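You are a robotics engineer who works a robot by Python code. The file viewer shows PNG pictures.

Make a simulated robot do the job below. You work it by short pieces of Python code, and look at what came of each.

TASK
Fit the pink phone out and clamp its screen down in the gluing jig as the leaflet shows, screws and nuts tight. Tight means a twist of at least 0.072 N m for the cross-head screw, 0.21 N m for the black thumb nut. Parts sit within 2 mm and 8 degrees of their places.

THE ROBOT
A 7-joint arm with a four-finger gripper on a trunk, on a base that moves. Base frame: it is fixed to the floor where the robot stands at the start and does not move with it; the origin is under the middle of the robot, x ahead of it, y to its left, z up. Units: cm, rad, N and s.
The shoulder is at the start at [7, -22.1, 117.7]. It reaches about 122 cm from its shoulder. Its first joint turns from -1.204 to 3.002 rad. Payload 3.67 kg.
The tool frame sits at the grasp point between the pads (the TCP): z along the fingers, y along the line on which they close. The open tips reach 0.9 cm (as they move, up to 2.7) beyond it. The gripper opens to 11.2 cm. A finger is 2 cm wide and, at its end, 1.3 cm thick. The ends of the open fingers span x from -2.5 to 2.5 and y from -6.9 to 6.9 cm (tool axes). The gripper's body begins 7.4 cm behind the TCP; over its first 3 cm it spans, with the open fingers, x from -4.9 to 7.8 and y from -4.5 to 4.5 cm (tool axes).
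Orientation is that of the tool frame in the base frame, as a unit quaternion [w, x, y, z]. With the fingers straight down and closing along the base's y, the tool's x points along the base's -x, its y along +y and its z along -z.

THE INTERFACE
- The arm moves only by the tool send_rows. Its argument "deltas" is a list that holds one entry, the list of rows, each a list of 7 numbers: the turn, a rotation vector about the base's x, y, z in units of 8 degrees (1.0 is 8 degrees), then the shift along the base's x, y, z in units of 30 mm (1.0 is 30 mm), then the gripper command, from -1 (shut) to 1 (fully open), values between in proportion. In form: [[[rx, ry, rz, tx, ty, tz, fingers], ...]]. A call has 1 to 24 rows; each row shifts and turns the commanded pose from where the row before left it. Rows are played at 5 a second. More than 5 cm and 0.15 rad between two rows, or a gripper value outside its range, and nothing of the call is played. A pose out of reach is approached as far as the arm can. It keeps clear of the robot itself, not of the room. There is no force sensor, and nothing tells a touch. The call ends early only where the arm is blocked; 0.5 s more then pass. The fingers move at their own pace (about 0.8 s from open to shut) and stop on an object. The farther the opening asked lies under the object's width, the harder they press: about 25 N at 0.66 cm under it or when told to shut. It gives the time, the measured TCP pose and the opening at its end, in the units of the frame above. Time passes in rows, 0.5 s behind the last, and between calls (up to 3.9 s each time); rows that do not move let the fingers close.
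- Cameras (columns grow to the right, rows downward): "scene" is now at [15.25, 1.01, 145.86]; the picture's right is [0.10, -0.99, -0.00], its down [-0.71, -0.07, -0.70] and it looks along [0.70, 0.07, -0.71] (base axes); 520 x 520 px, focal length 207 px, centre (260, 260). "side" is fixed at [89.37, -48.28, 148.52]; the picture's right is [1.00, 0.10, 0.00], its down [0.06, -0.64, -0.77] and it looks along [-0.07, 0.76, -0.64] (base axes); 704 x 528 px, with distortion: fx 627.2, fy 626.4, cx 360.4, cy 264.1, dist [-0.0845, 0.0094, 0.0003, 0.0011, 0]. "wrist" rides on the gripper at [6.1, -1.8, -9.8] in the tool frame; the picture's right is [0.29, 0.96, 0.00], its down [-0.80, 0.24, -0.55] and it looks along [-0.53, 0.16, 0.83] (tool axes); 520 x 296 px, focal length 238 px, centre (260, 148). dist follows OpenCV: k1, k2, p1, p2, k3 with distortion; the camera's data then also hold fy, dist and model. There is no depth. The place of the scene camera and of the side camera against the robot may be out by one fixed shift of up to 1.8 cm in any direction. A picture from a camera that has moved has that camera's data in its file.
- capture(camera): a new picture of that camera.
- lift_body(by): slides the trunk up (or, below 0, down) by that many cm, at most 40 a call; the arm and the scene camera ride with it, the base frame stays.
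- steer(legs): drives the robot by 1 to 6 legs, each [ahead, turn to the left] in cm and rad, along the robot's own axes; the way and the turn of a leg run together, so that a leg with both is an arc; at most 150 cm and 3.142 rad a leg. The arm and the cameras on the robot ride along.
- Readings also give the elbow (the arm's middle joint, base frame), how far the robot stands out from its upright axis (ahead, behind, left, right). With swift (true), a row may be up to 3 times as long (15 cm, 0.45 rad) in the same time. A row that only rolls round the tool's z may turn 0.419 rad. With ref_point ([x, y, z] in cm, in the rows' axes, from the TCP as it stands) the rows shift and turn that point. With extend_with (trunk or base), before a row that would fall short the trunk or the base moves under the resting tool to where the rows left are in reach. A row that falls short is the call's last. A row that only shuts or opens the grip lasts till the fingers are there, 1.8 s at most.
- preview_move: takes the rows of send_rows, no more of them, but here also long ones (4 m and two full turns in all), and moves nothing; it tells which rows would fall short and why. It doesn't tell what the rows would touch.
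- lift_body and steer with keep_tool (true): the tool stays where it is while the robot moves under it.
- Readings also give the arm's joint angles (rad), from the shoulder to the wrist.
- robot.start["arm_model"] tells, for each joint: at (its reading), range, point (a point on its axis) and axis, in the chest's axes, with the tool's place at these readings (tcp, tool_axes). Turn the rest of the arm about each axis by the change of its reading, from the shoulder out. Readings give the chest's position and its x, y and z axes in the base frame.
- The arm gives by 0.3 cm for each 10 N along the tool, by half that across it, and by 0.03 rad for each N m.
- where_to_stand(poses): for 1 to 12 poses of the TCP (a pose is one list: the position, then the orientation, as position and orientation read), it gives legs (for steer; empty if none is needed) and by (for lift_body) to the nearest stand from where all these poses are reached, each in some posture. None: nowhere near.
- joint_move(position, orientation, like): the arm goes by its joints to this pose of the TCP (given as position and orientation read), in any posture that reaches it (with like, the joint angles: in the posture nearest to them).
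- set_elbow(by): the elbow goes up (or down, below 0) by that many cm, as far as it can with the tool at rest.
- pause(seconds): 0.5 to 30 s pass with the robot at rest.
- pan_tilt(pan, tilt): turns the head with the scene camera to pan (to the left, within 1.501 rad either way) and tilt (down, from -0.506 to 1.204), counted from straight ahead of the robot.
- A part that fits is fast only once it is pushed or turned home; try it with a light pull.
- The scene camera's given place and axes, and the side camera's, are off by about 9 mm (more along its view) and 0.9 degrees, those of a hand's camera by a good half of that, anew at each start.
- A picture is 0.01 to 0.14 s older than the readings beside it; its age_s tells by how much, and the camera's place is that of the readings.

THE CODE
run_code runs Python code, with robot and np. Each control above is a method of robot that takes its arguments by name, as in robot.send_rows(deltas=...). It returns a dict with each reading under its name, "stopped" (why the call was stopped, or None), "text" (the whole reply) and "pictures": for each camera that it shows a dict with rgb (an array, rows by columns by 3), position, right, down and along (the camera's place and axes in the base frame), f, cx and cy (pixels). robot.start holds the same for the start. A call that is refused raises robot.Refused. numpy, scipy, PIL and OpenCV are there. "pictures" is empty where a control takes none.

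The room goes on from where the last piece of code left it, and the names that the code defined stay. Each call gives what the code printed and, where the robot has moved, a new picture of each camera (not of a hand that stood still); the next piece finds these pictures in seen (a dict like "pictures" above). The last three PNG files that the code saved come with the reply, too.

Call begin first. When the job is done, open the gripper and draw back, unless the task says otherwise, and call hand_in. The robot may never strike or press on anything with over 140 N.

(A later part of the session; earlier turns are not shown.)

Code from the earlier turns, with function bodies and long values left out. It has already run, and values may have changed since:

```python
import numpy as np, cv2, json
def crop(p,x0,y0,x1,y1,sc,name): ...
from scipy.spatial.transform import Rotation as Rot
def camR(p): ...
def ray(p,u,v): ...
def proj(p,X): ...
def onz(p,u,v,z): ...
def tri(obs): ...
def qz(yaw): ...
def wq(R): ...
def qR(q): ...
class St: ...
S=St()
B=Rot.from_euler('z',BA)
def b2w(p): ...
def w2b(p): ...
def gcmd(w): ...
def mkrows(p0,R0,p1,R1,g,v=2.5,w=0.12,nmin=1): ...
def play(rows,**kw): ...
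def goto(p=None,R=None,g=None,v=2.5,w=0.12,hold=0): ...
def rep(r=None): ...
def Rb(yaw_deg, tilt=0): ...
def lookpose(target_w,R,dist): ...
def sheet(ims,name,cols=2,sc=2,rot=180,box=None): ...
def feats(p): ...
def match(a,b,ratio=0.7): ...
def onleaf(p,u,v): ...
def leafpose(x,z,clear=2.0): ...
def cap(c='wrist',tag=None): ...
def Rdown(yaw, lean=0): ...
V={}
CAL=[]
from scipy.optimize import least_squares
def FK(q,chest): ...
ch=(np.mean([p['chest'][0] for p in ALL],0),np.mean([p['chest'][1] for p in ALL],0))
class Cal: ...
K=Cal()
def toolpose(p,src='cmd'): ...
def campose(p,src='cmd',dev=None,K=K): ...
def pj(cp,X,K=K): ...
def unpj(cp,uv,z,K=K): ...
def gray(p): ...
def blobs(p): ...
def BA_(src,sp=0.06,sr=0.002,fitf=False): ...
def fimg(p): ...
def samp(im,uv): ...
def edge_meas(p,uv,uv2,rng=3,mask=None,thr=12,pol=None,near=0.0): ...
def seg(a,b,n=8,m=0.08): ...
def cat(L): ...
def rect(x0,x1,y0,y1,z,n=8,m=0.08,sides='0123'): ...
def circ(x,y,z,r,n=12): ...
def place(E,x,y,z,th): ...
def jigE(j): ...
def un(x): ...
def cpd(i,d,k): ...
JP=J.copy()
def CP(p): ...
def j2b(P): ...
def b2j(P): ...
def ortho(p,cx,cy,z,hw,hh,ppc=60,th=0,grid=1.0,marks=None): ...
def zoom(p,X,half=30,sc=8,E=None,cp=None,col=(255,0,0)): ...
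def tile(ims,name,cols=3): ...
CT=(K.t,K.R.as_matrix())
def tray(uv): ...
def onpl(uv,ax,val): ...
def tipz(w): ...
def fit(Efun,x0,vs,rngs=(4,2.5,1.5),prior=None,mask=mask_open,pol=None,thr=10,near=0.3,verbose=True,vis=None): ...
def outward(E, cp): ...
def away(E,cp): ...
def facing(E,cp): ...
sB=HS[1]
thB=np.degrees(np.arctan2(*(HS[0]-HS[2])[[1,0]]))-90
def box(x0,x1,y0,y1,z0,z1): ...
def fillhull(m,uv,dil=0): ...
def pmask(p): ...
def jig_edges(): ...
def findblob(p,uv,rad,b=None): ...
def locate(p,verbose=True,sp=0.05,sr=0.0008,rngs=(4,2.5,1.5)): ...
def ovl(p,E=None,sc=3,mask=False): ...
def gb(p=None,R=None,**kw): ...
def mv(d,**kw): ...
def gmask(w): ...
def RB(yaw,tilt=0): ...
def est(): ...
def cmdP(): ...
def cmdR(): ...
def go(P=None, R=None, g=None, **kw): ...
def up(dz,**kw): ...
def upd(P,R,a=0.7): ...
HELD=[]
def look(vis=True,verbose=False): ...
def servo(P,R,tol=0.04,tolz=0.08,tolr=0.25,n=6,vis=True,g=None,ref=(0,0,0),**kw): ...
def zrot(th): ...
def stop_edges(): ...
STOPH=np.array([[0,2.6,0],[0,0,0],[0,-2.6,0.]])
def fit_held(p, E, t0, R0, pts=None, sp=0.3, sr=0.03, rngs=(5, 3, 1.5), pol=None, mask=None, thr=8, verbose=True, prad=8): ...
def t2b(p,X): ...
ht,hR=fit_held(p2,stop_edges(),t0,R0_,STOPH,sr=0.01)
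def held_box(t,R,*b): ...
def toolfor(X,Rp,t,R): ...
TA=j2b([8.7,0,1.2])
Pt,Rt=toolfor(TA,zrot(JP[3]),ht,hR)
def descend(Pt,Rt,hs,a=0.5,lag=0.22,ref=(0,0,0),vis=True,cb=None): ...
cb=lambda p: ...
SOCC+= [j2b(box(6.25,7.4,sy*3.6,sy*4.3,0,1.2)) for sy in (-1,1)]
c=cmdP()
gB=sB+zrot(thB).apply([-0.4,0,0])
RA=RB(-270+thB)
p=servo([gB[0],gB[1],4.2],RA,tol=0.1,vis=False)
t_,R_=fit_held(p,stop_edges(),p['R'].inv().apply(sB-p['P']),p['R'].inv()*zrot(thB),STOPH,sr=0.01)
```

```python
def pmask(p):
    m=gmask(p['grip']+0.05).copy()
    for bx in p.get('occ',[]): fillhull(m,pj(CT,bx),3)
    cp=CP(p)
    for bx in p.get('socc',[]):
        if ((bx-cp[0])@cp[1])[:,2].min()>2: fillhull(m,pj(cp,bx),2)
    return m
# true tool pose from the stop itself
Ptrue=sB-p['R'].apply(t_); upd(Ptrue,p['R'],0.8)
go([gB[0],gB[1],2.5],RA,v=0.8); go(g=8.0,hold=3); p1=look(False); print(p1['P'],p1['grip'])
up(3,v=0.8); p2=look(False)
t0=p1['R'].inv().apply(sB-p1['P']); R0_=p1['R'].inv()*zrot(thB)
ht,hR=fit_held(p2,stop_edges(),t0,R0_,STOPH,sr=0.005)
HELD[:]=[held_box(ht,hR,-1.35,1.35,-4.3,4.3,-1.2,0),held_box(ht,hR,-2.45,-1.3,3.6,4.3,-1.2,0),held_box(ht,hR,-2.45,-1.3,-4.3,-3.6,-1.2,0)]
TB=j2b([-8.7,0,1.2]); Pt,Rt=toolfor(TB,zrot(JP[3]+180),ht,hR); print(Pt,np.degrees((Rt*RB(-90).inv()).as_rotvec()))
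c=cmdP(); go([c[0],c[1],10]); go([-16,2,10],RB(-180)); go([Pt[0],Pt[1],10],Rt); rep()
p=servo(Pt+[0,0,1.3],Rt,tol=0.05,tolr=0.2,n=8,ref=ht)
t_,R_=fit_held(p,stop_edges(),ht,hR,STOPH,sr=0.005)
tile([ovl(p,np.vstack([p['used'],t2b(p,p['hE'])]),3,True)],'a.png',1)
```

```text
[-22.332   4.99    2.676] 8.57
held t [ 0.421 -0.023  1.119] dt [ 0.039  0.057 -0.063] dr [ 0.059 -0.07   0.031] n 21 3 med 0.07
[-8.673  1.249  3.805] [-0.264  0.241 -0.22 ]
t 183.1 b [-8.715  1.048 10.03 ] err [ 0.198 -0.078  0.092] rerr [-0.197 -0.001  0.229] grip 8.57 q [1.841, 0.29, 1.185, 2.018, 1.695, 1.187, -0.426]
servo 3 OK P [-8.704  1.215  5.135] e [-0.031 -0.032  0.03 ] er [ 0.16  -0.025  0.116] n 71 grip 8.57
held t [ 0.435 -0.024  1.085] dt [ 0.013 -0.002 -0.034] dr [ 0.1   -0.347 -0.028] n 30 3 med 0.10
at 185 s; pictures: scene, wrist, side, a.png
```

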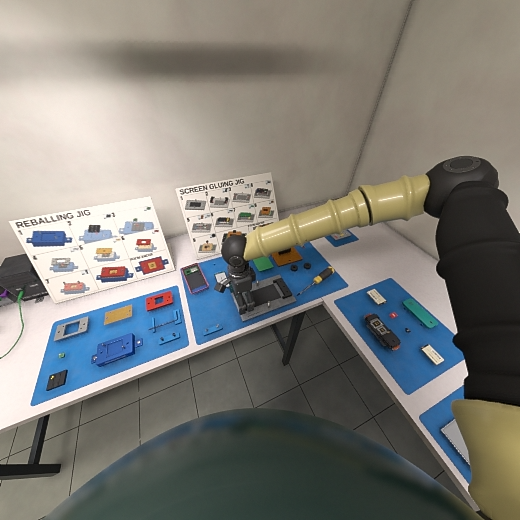

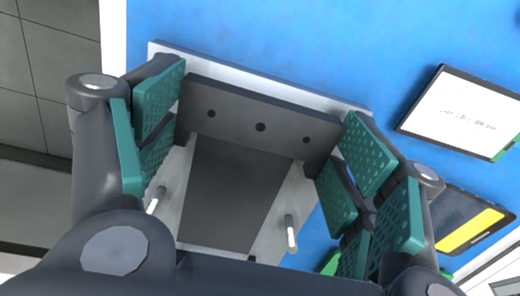

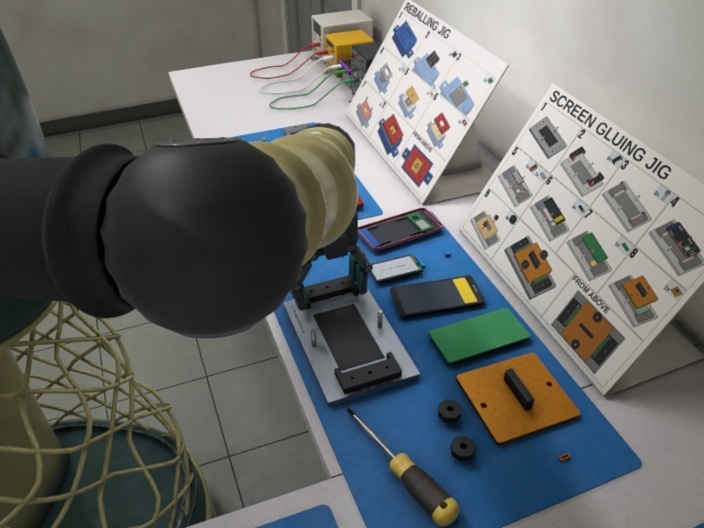

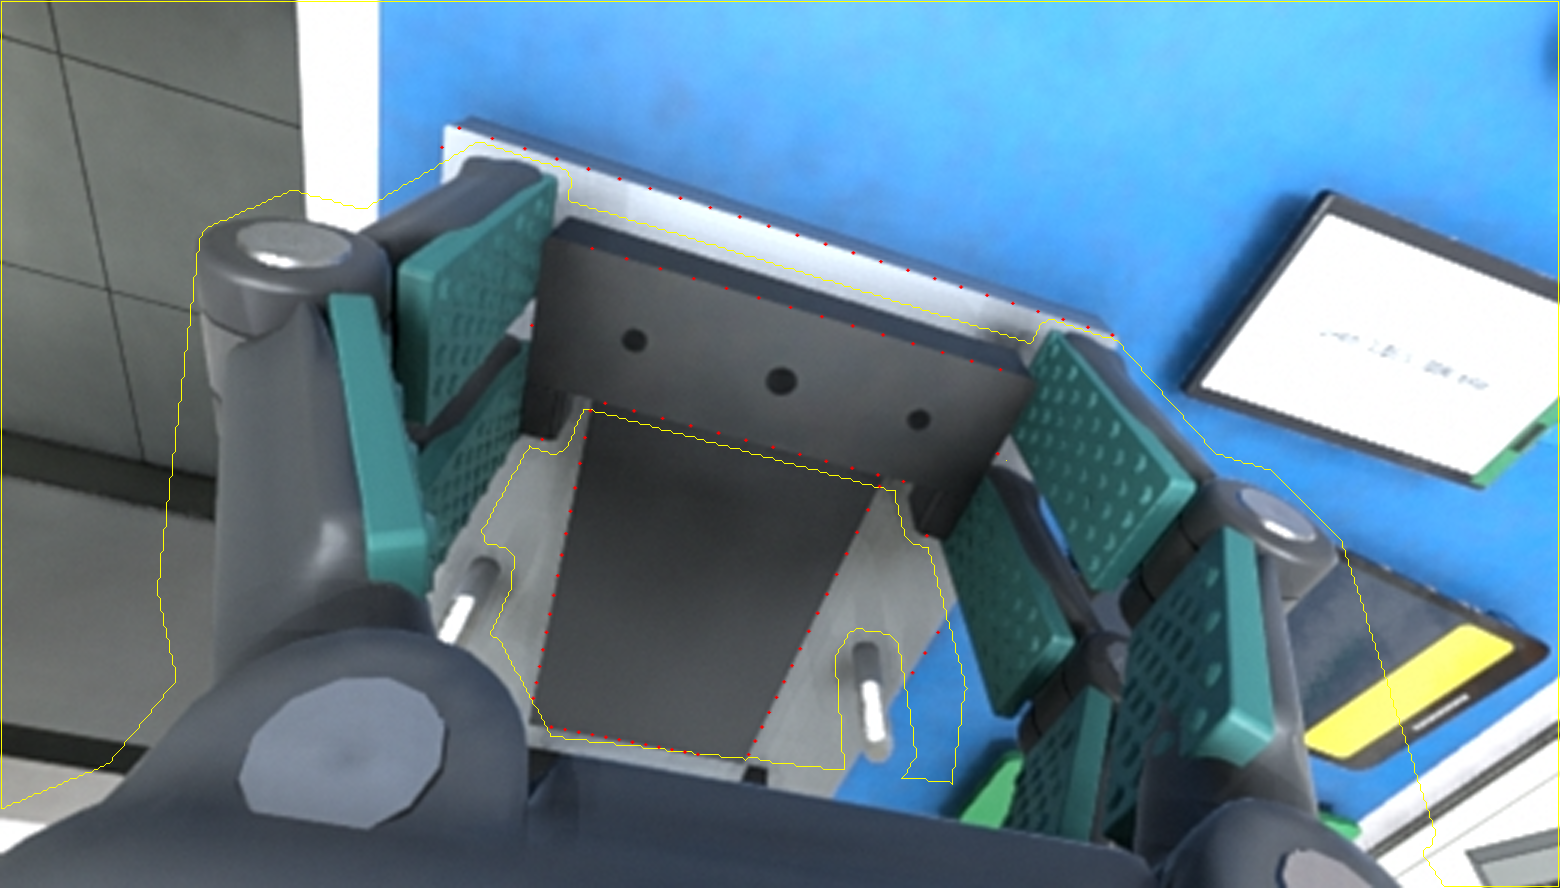

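```python
ht=(ht+t_)/2; Pt,Rt=toolfor(TB,zrot(JP[3]+180),ht,hR)
p=servo(Pt+[0,0,1.05],Rt,tol=0.035,tolr=0.2,n=7,ref=ht)
p=descend(Pt,Rt,[0.85,0.7,0.5,0.3,0.1,0.0,-0.15],ref=ht,cb=cb)
tile([ovl(p,np.vstack([p['used'],t2b(p,p['hE'])]),3,True)],'a.png',1)
```

```text
servo 0 OK P [-8.676  1.231  4.892] e [-0.009 -0.017  0.054] er [ 0.159 -0.048  0.14 ] n 63 grip 8.57
h 0.85 e [0.044 0.066 0.112] er [ 0.245 -0.168  0.175] n 59 g 8.57
held t [ 0.428 -0.023  1.102] dt [-0.  0. -0.] dr [ 0.107 -0.599  0.015] n 29 3 med 0.10
h 0.70 e [ 0.121 -0.056  0.148] er [ 0.162 -0.014  0.185] n 57 g 8.57
held t [ 0.428 -0.023  1.107] dt [0.    0.    0.005] dr [ 0.043 -0.421 -0.026] n 30 3 med 0.10
h 0.50 e [-0.012  0.007  0.131] er [0.137 0.023 0.139] n 57 g 8.57
held t [ 0.428 -0.023  1.102] dt [-0.  0.  0.] dr [ 0.095 -0.553  0.007] n 28 3 med 0.07
h 0.30 e [-0.014  0.006  0.165] er [0.108 0.014 0.155] n 66 g 8.57
held t [ 0.429 -0.023  1.102] dt [ 0.001  0.001 -0.001] dr [ 0.096 -0.486  0.005] n 30 3 med 0.06
h 0.10 e [-0.011  0.012  0.12 ] er [ 0.156 -0.001  0.129] n 65 g 8.57
held t [ 0.43  -0.024  1.101] dt [ 0.002  0.    -0.002] dr [ 0.105 -0.451 -0.001] n 30 3 med 0.08
h 0.00 e [-0.013  0.009  0.105] er [0.107 0.022 0.164] n 63 g 8.57
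held t [ 0.429 -0.024  1.101] dt [ 0.001 -0.001 -0.001] dr [ 0.079 -0.465 -0.009] n 30 3 med 0.08
h -0.15 e [-0.011  0.016  0.201] er [-0.001 -0.039  0.098] n 63 g 8.57
held t [ 0.432 -0.024  1.095] dt [ 0.004 -0.    -0.007] dr [ 0.085 -0.491  0.012] n 30 3 med 0.08
at 190 s; pictures: scene, wrist, side, a.png
```

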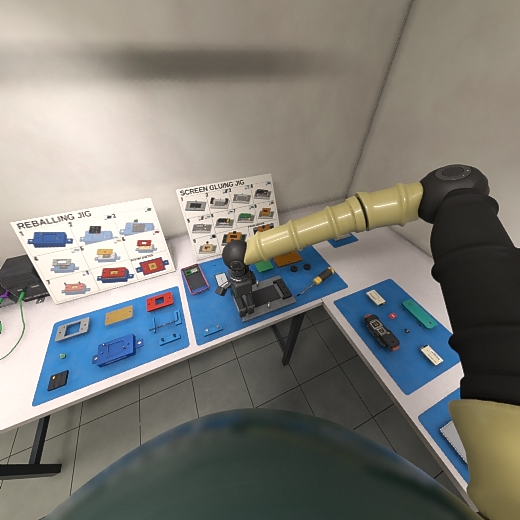

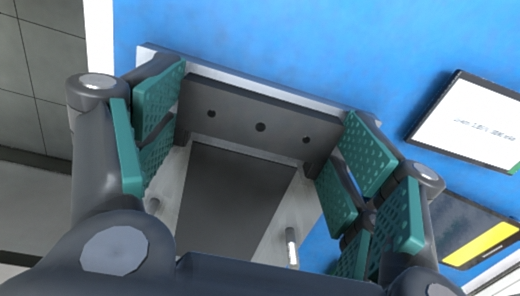

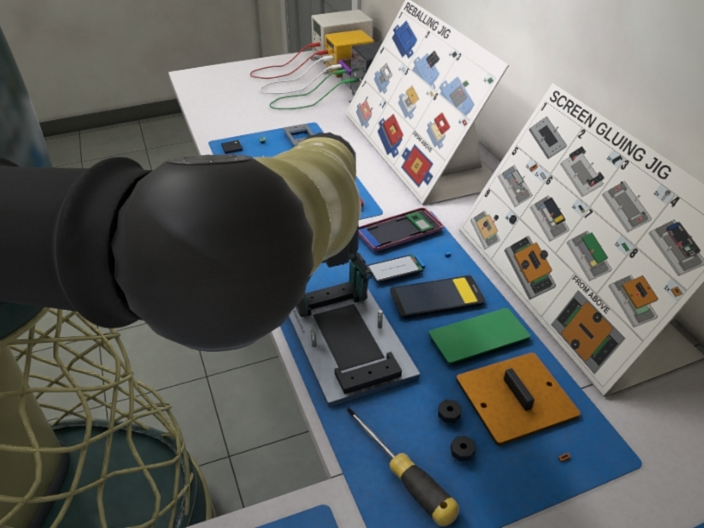

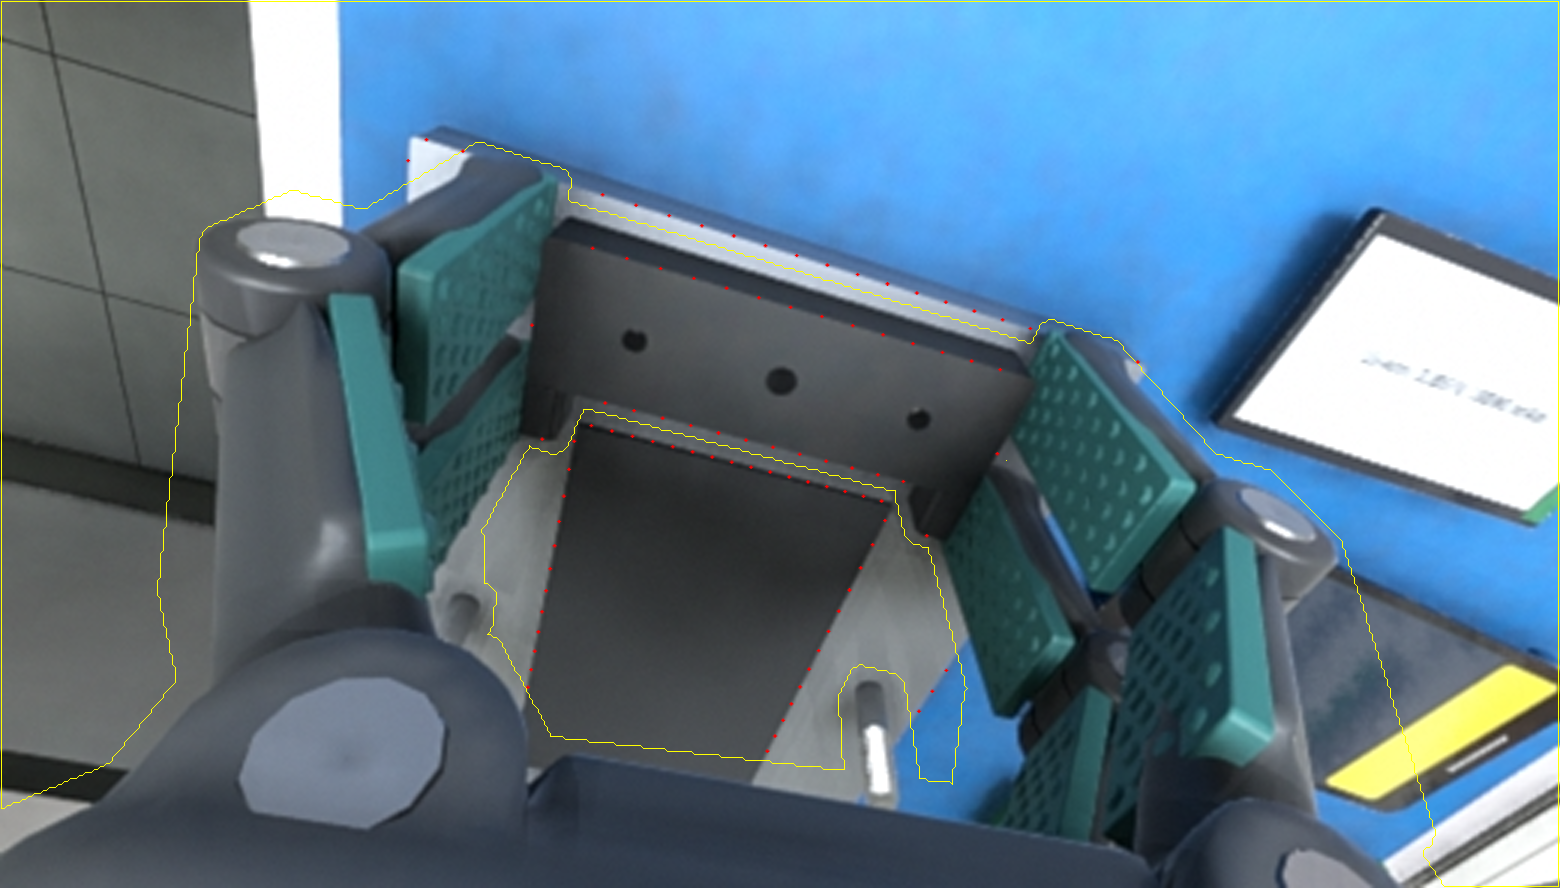

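```python
p=descend(Pt,Rt,[-0.35],ref=ht,cb=cb,a=0,lag=0.5)
go(Pt+[0,0,-0.1],Rt); go(g=9.8,hold=2); HELD[:]=[]
SOCC.append(j2b(box(-7.35,-10.05,-4.3,4.3,0,1.2))); SOCC+= [j2b(box(-6.25,-7.4,sy*3.6,sy*4.3,0,1.2)) for sy in (-1,1)]
up(2,v=0.7); p=look(); t_,R_=fit_held(p,stop_edges(),p['R'].inv().apply(TB-p['P']),p['R'].inv()*zrot(JP[3]+180),STOPH,sr=0.01); print('stop B in jig',b2j(t2b(p,t_)))
c=cmdP(); go([c[0],c[1],9],g=11.2)
def viewpose(X,R,d,uv=(260,148)):
    dr=tray(uv); dr/=np.linalg.norm(dr); return np.array(X,float)-R.apply(K.t+dr*d)
SV=[]
SC=np.array([-20.4,-4.2,2.0])
for yaw,tilt,d in [(-90,-25,16),(-180,-5,15),(-260,0,15),(-260,25,17)]:
    R=RB(yaw,tilt); P=viewpose(SC,R,d,(260,120)); P[2]=max(P[2],5.0); 
    go([P[0],P[1],9],R); go(P,R,hold=2); SV.append(look()); print(P,len(SV[-1]['used'])); up(3)
tile([zoom(p,SC,55,7) for p in SV],'a.png',2)
```

```text
h -0.35 e [-0.01   0.02   0.382] er [-0.156 -0.089  0.111] n 63 g 8.57
held t [ 0.432 -0.024  1.095] dt [ 0.004 -0.    -0.007] dr [ 0.081 -0.518 -0.007] n 30 3 med 0.08
held t [0.503 0.055 3.151] dt [ 0.008  0.018 -0.032] dr [ 0.046 -0.46   0.079] n 41 3 med 0.06
stop B in jig [-8.708  0.018  1.232]
[-19.263  -4.559   6.292] 15
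[-20.622  -4.152   5.496] 23
[-20.092  -3.92    5.479] 0
[-17.211  -3.135   6.256] 0
at 209 s; pictures: scene, wrist, side, a.png
```

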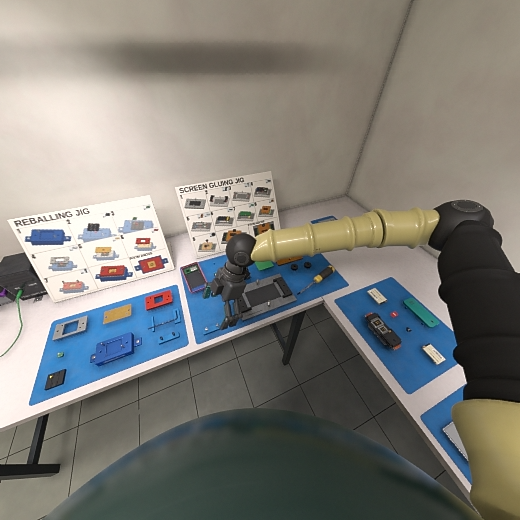

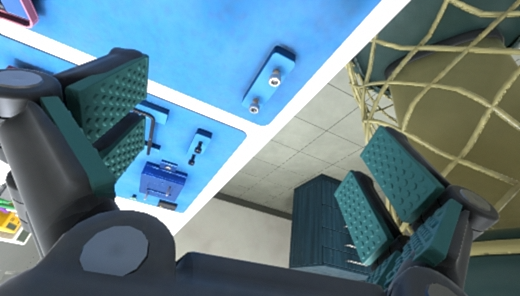

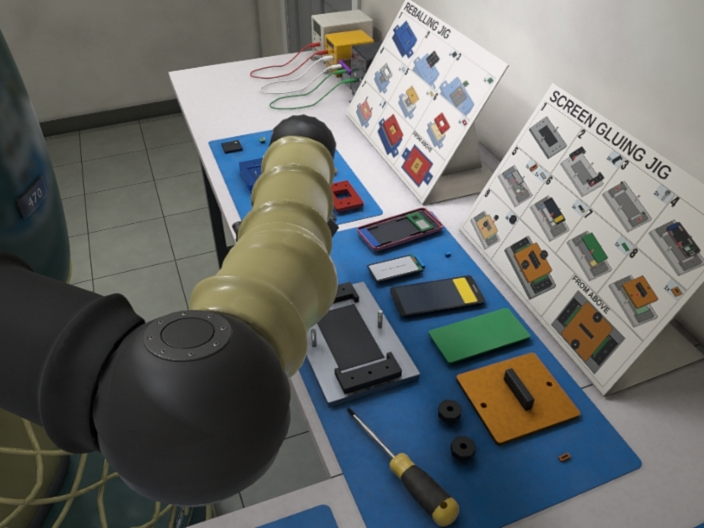

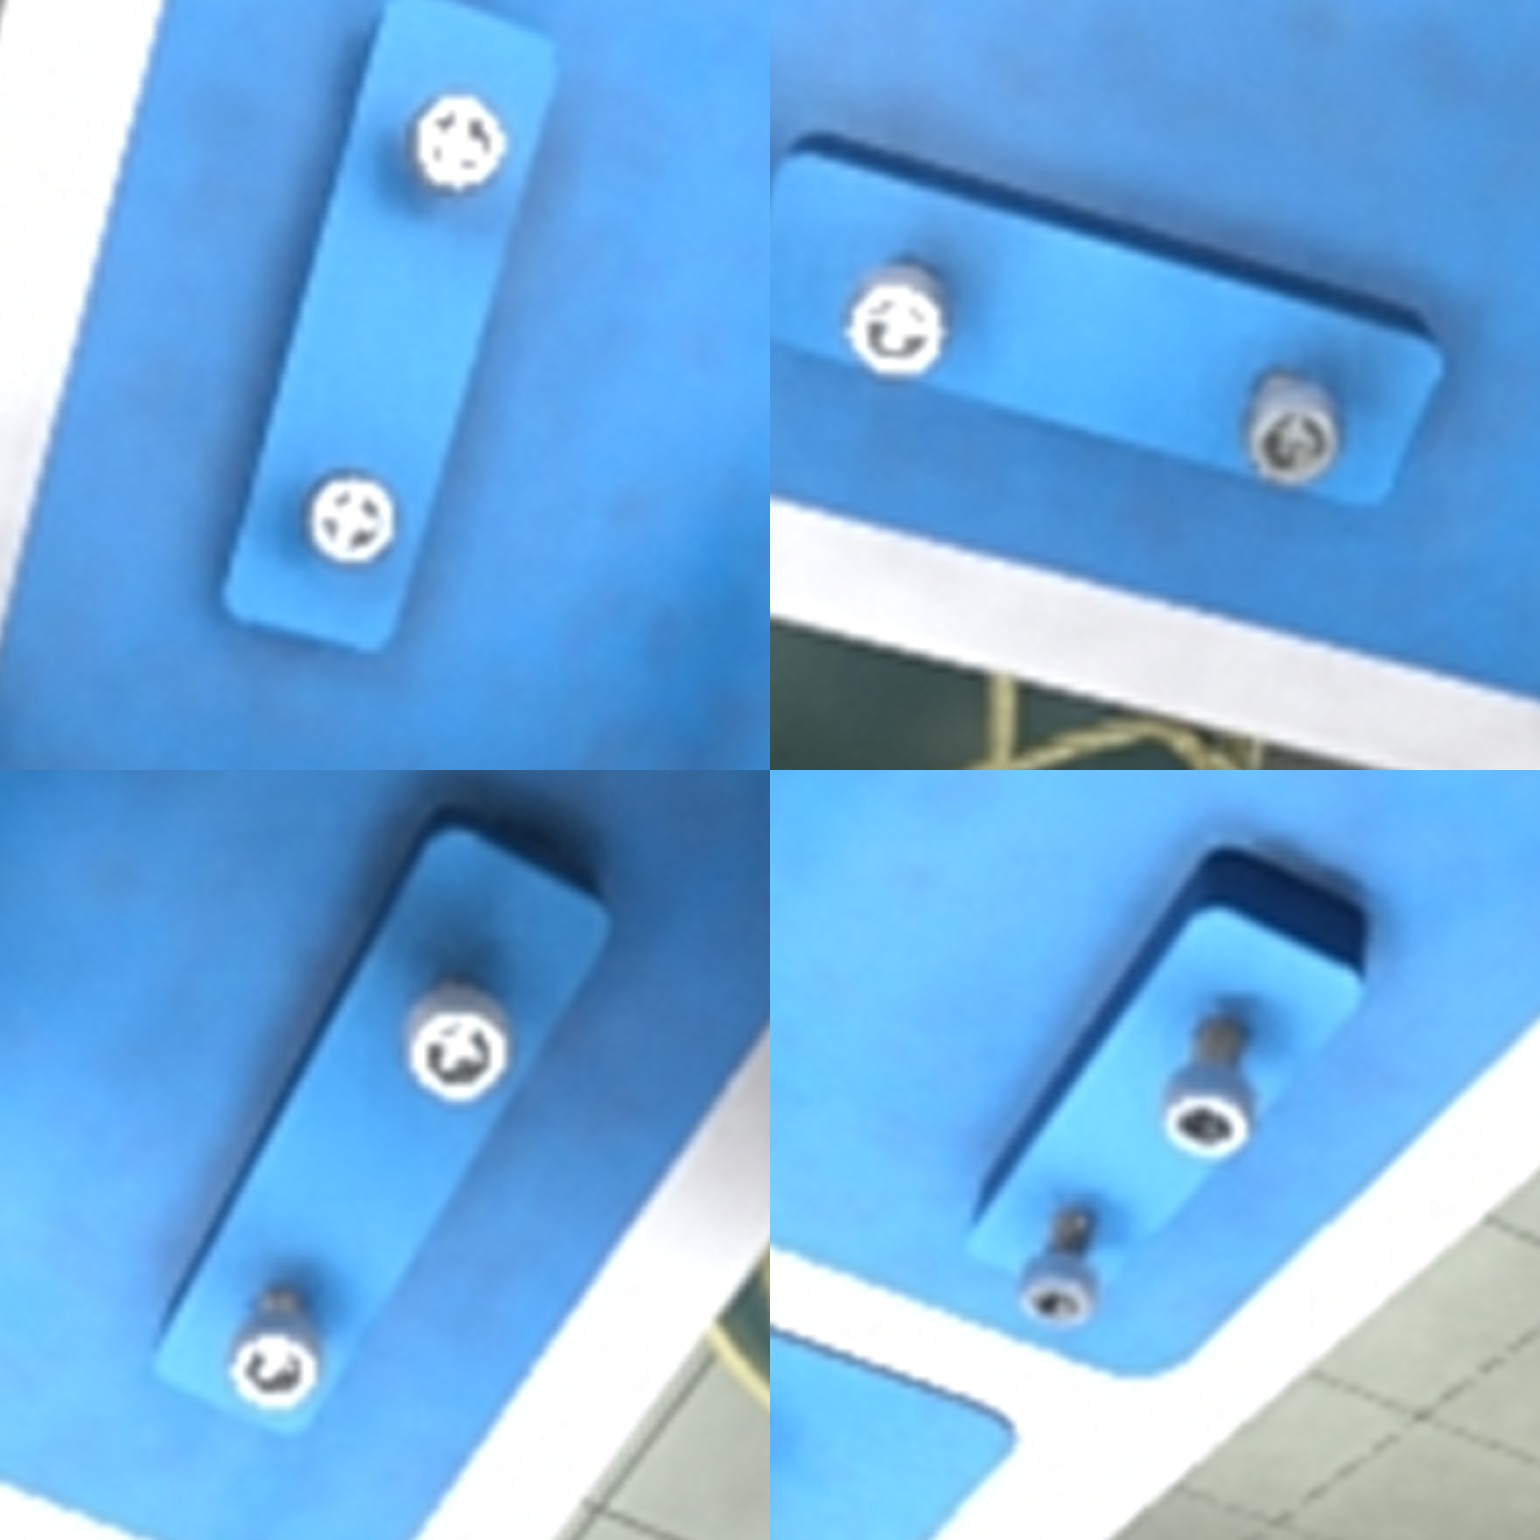

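```python
print(S.last['text']); 
for p in SV: print(p['chest'][0],p['q'],p['dev'][:3])
vs=[CAL[i] for i in (0,1,2,3,4,5,7,8,10,11,12)]+[V['stops']]
def scrE(x): return cat([circ(x[0],x[1],x[4],x[5],16),circ(x[2],x[3],x[4],x[5],16)])
a=unpj(CP(V['stops']),(389.5-(978-780)/3,259.5-574/3),2.3); b=unpj(CP(V['stops']),(389.5-(1130-780)/3,259.5-577/3),2.3); print(a,b)
for z in (2.0,2.3,2.6):
    sx=fit(scrE,[a[0],a[1],b[0],b[1],z,0.42],vs,rngs=(3,2,1.5),pol=[-1,-.3,0.0],vis=lambda E,cp:outward(E,cp)<1)
hx=fit(lambda x:place(rect(-x[4],x[4],-x[5],x[5],0,8,0.15),*x[:4]),[(a[0]+b[0])/2,a[1],1.1,0,3.2,1.0],vs,rngs=(3,2,1.5),thr=5)
def scrO(x,y,zt): return np.vstack([circ(x,y,zt,sx[5],16)[0],circ(x,y,zt-0.4,sx[5],16)[0],circ(x,y,hx[2],0.25,10)[0]])
tile([zoom(p,[sx[2],sx[3],1.8],22,10,np.vstack([scrO(sx[0],sx[1],sx[4]),scrO(sx[2],sx[3],sx[4])])) for p in [CAL[3],CAL[7],CAL[9],CAL[10]]+SV],'a.png',4)
```

```text
clock: 209.2
position: [71.25, 30.02, 89.3]
orientation: [-0.102, 0.875, -0.432, -0.192]
grip_width: 11.17
joint angles: [1.613, 0.379, 1.367, 2.087, 1.756, 1.016, 2.51]
elbow: [78.02, -24.98, 118.37]
joints allow a turn about the tool's z of: [0.524, -5.411]
trunk travel left (down, up): [-62.5, 21.5]
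robot x, y, heading: [22.52, 14.76, -0.027]
stands out: [64.0, 28.0, 30.0, 45.8]
chest position: [22.79, 14.67, 116.89]
chest axes: [[0.9996, -0.0284, -0.0004], [0.0284, 0.9996, 0.0002], [0.0003, -0.0002, 1.0]]
head pan, tilt: [0.101, 0.791]
[ 22.74  14.62 118.08] [ 1.63   0.34   1.258  2.131  1.606  0.878 -0.347] [ 0.056  0.033 -0.021]
[ 22.83  14.88 117.43] [1.758 0.101 1.208 2.121 1.457 1.176 1.518] [0.015 0.04  0.059]
[ 22.75  14.71 117.67] [1.737 0.108 1.222 2.079 1.545 1.206 2.841] [-0.004  0.048  0.014]
[ 22.78  14.85 117.39] [1.576 0.375 1.333 2.075 1.71  0.99  2.503] [0.022 0.044 0.04 ]
[-22.764  -4.205   2.3  ] [-19.14   -4.228   2.3  ]
fit [-22.749  -4.206 -19.138  -4.231   2.445   0.386] n [8, 19, 18, 18, 19, 20, 14, 18, 17, 16, 17, 20] med px 0.16
fit [-22.749  -4.206 -19.138  -4.231   2.445   0.386] n [8, 19, 18, 18, 19, 20, 14, 18, 17, 16, 17, 20] med px 0.16
fit [-22.749  -4.206 -19.138  -4.231   2.445   0.386] n [8, 19, 18, 18, 19, 20, 14, 18, 17, 16, 17, 20] med px 0.16
fit [-20.953  -4.222   1.158  -0.489   3.196   0.903] n [22, 32, 32, 31, 30, 32, 32, 32, 32, 31, 31, 32] med px 0.12
at 209 s; pictures: a.png
```

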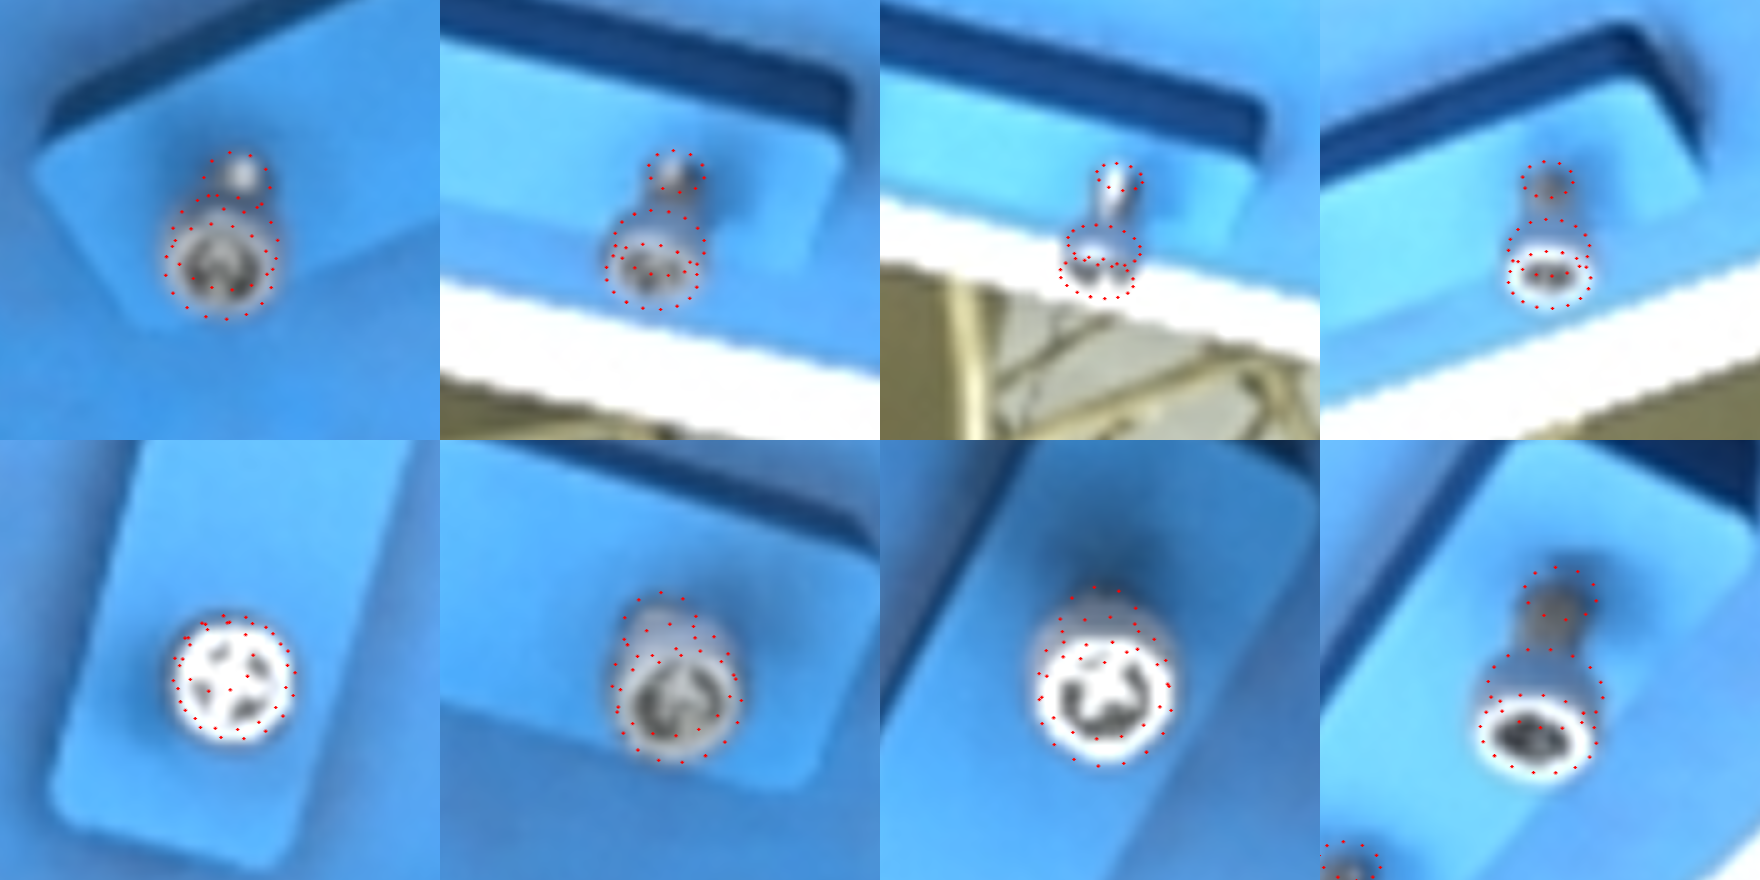

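```python
def chest_of(c): return (np.r_[ch[0][:2],c[2]],ch[1])
def toolpose(p,src='cmd'):
    if src=='cmd': tp,tR=p['cp'],p['cR']
    elif src=='fk': tp,tR=FK(p['q'],chest_of(p['chest'][0]))
    else: tp,tR=p['tp'],p['tR']
    return w2b(tp),B.inv()*tR
def est():
    l=S.last; fp,fR=FK(np.array(l['joint angles']),chest_of(l['chest position'])); tp=np.array(l['position']); tR=qR(l['orientation'])
    P=w2b(tp)+B.inv().apply(fp-tp)*[0.4,0.4,0.15]+[0.01,0,0]; R=B.inv()*Rot.from_rotvec(0.5*(fR*tR.inv()).as_rotvec())*tR
    return P,R
# static groups: (points, tangents, polarity or None, 'top'/'bottom'/'any' rule, ignore standing occluders?)
def stop_static(sgn):
    E=cat([seg((1.35,-4.1,0),(1.35,4.1,0),14),seg((-1.35,3.3,0),(-1.35,-3.3,0),10),seg((1.2,4.275,0),(-2.3,4.275,0),7),seg((-2.3,-4.275,0),(1.2,-4.275,0),7)])
    E=place(E,8.7*sgn,0,1.205,0 if sgn>0 else 180); return place(E,*JP[:4])
def set_static():
    X,T,PL=jig_edges(); G=[dict(X=X,T=T,pol=PL,rule='any',occ=True)]
    for sg in (1,-1):
        X,T=stop_static(sg); G.append(dict(X=X,T=T,pol=None,rule='away',occ=False))
    G.append(dict(zip('XT',place(rect(-hx[4],hx[4],-hx[5],hx[5],0,8,0.15),*hx[:4])),pol=None,rule='any',occ=False))
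    G.append(dict(zip('XT',seg((-26,-7.252+0.065,0.215),(0,-7.252-0.065,0.215),20)),pol=np.tile([.7,.5,.2],(20,1)),rule='any',occ=False,w=0.4))
    return G
SG=set_static()
def closs(n): return lambda z:np.array([np.r_[np.log1p(z[:-n]),z[-n:]],np.r_[1/(1+z[:-n]),np.ones(n)],np.r_[-1/(1+z[:-n])**2,np.zeros(n)]])
def locate(p,verbose=True,sp=0.055,sr=0.0008,rngs=(4,2.5,1.5)):
    tp,tR=toolpose(p,'read'); fp,fR=toolpose(p,'fk')
    d0=np.r_[(fp-tp)*[0.4,0.4,0.15]+[0.01,0,0],0.5*(fR*tR.inv()).as_rotvec()]; d=d0.copy()
    for rng in rngs:
        p['dev']=d; cp=CP(p); p['socc']=[]; mk0=pmask(p); p['socc']=list(SOCC); mk=pmask(p); L=[]
        for G in SG:
            X,T=G['X'],G['T']; v=((X-cp[0])@cp[1])[:,2]>3
            if G['rule']=='away': v&=away((X,T),cp)
            if not v.any(): continue
            X,T=X[v],T[v]; pol=None if G['pol'] is None else G['pol'][v]
            m,n,ok=edge_meas(p,pj(cp,X),pj(cp,X+0.01*T),rng,mk if G['occ'] else mk0,pol=pol,thr=8,near=0.3)
            L.append((X[ok],m[ok],n[ok]*G.get('w',1)))
        if not L: L=[(np.zeros((0,3)),np.zeros((0,2)),np.zeros((0,2)))]
        X,m,n=[np.vstack([l[i] for l in L]) for i in range(3)]
        def res(d):
            cp=campose(p,'read',d); return np.r_[((pj(cp,X)-m)*n).sum(1)/0.3,(d-d0)[:3]/sp,(d-d0)[3:]/sr]
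        o=least_squares(res,d,loss=closs(6),x_scale=[.05]*3+[.001]*3); d=o.x
    p['dev']=d; p['used']=X; tp=tp+d[:3]; tR=Rot.from_rotvec(d[3:])*tR; p['P']=tp; p['R']=tR; p['med']=np.median(np.abs(o.fun[:-6]))*0.3 if len(X) else -1
    if verbose: print('loc',tp,'n',len(X),'med %.2f'%p['med'],'-cmd',tp-w2b(p['cp']),np.degrees((tR*(B.inv()*p['cR']).inv()).as_rotvec()),'-read',d[:3],np.degrees(d[3:]))
    return tp,tR
SCR=[np.array([sx[2],sx[3],sx[4]]),np.array([sx[0],sx[1],sx[4]])]
hs=np.array([1.75,0,tipz(0.85)-0.5])   # head top in the tool frame
Rg=RB(-90); Pg=SCR[0]-Rg.apply(hs); print(Pg,hs)
go([-19,-3,10],RB(-180)); go([Pg[0],Pg[1],9],Rg,g=2.2)
p=servo(Pg+[0,0,1.2],Rg,tol=0.06)
tile([ovl(p,np.vstack([p['used'],scrO(*SCR[0])]),3,True)],'a.png',1)
```

```text
[-17.388  -4.231   4.581] [1.75  0.    2.136]
servo 3 OK P [-17.358  -4.26    5.729] e [ 0.03  -0.029 -0.052] er [ 0.042 -0.192  0.019] n 35 grip 2.25
at 218 s; pictures: scene, wrist, side, a.png
```

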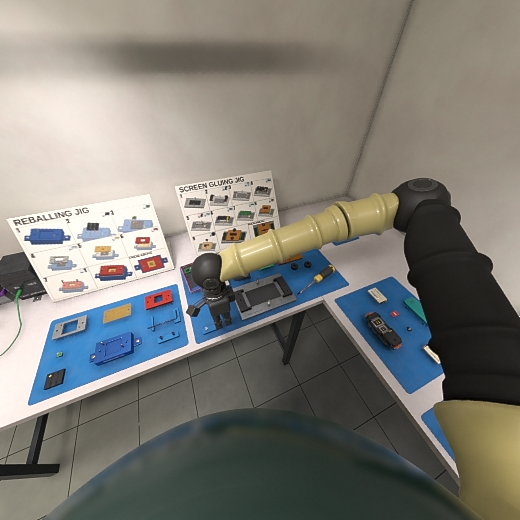

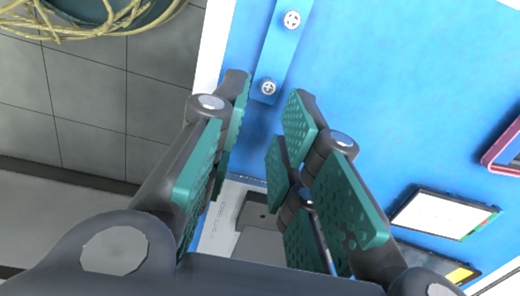

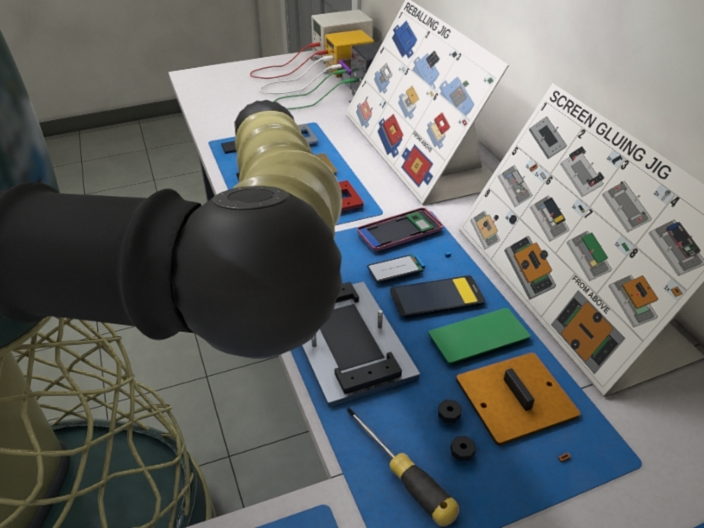

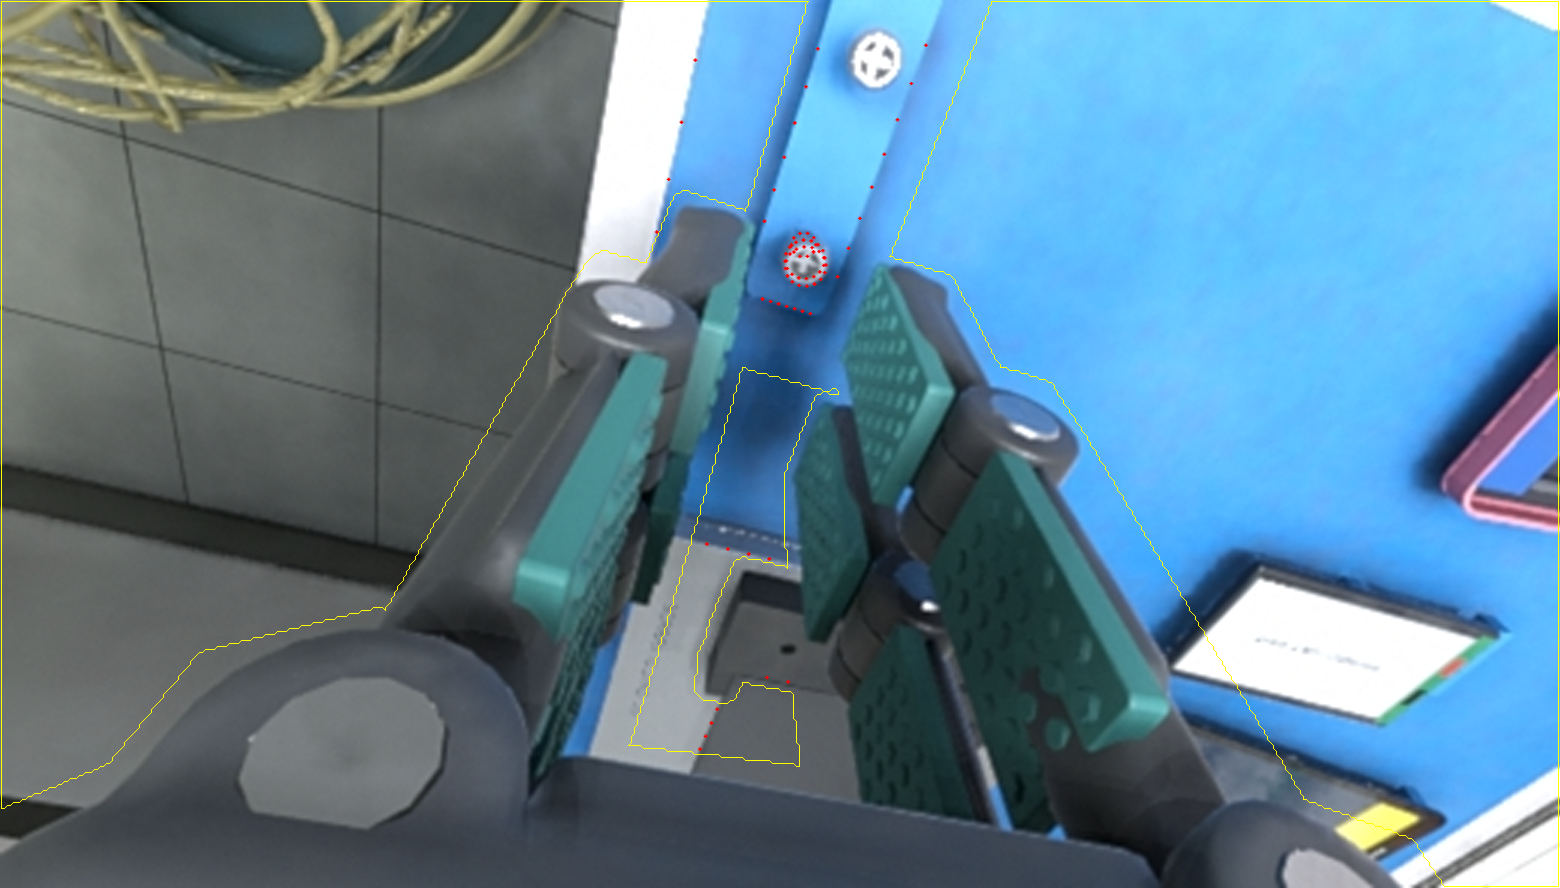

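```python
hs=np.array([1.75,0,tipz(0.85)-0.6]); Pg=SCR[0]-Rg.apply(hs)
p0=servo(Pg,Rg,tol=0.04,tolz=0.06,n=8,v=0.6)
go(g=1.2,hold=1); go(g=0.25,hold=3); p1=look(verbose=True); print(p1['grip'])
up(0.5,v=0.25); p2=look(verbose=True); up(1.5,v=0.4); p3=look(verbose=True); print(p3['grip'])
def scrT(h,L=2.0): return np.vstack([circ(*h,0.42,16)[0],circ(h[0],h[1],h[2]+L,0.25,10)[0]])
tile([zoom(p,[1.75,0,2.8],32,10,None,CT) for p in (p0,p1,p2,p3)]+[zoom(p,[1.75,0,2.8],32,10,scrT(p1['R'].inv().apply(SCR[0]-p1['P'])),CT) for p in (p1,p3)],'a.png',3)
print(p1['R'].inv().apply(SCR[0]-p1['P']))
```

```text
servo 7 no P [-17.378  -4.371   4.511] e [ 0.011 -0.14   0.03 ] er [-0.163  0.259  0.033] n 33 grip 2.25
loc [-17.425  -4.312   4.545] n 17 med 0.06 -cmd [ 0.271 -0.055  0.258] [-0.18  -0.074  0.055] -read [ 0.013 -0.048 -0.045] [-0.075 -0.019  0.022]
0.89
loc [-17.464  -4.255   4.978] n 19 med 0.04 -cmd [0.232 0.002 0.192] [-0.266 -0.154  0.045] -read [ 0.062 -0.083 -0.002] [0.035 0.019 0.011]
loc [-17.387  -4.19    6.563] n 26 med 0.06 -cmd [0.309 0.067 0.277] [-0.142 -0.083  0.023] -read [-0.014 -0.141  0.003] [-0.037 -0.028 -0.01 ]
0.89
[1.716 0.068 2.098]
at 226 s; pictures: scene, wrist, side, a.png
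```

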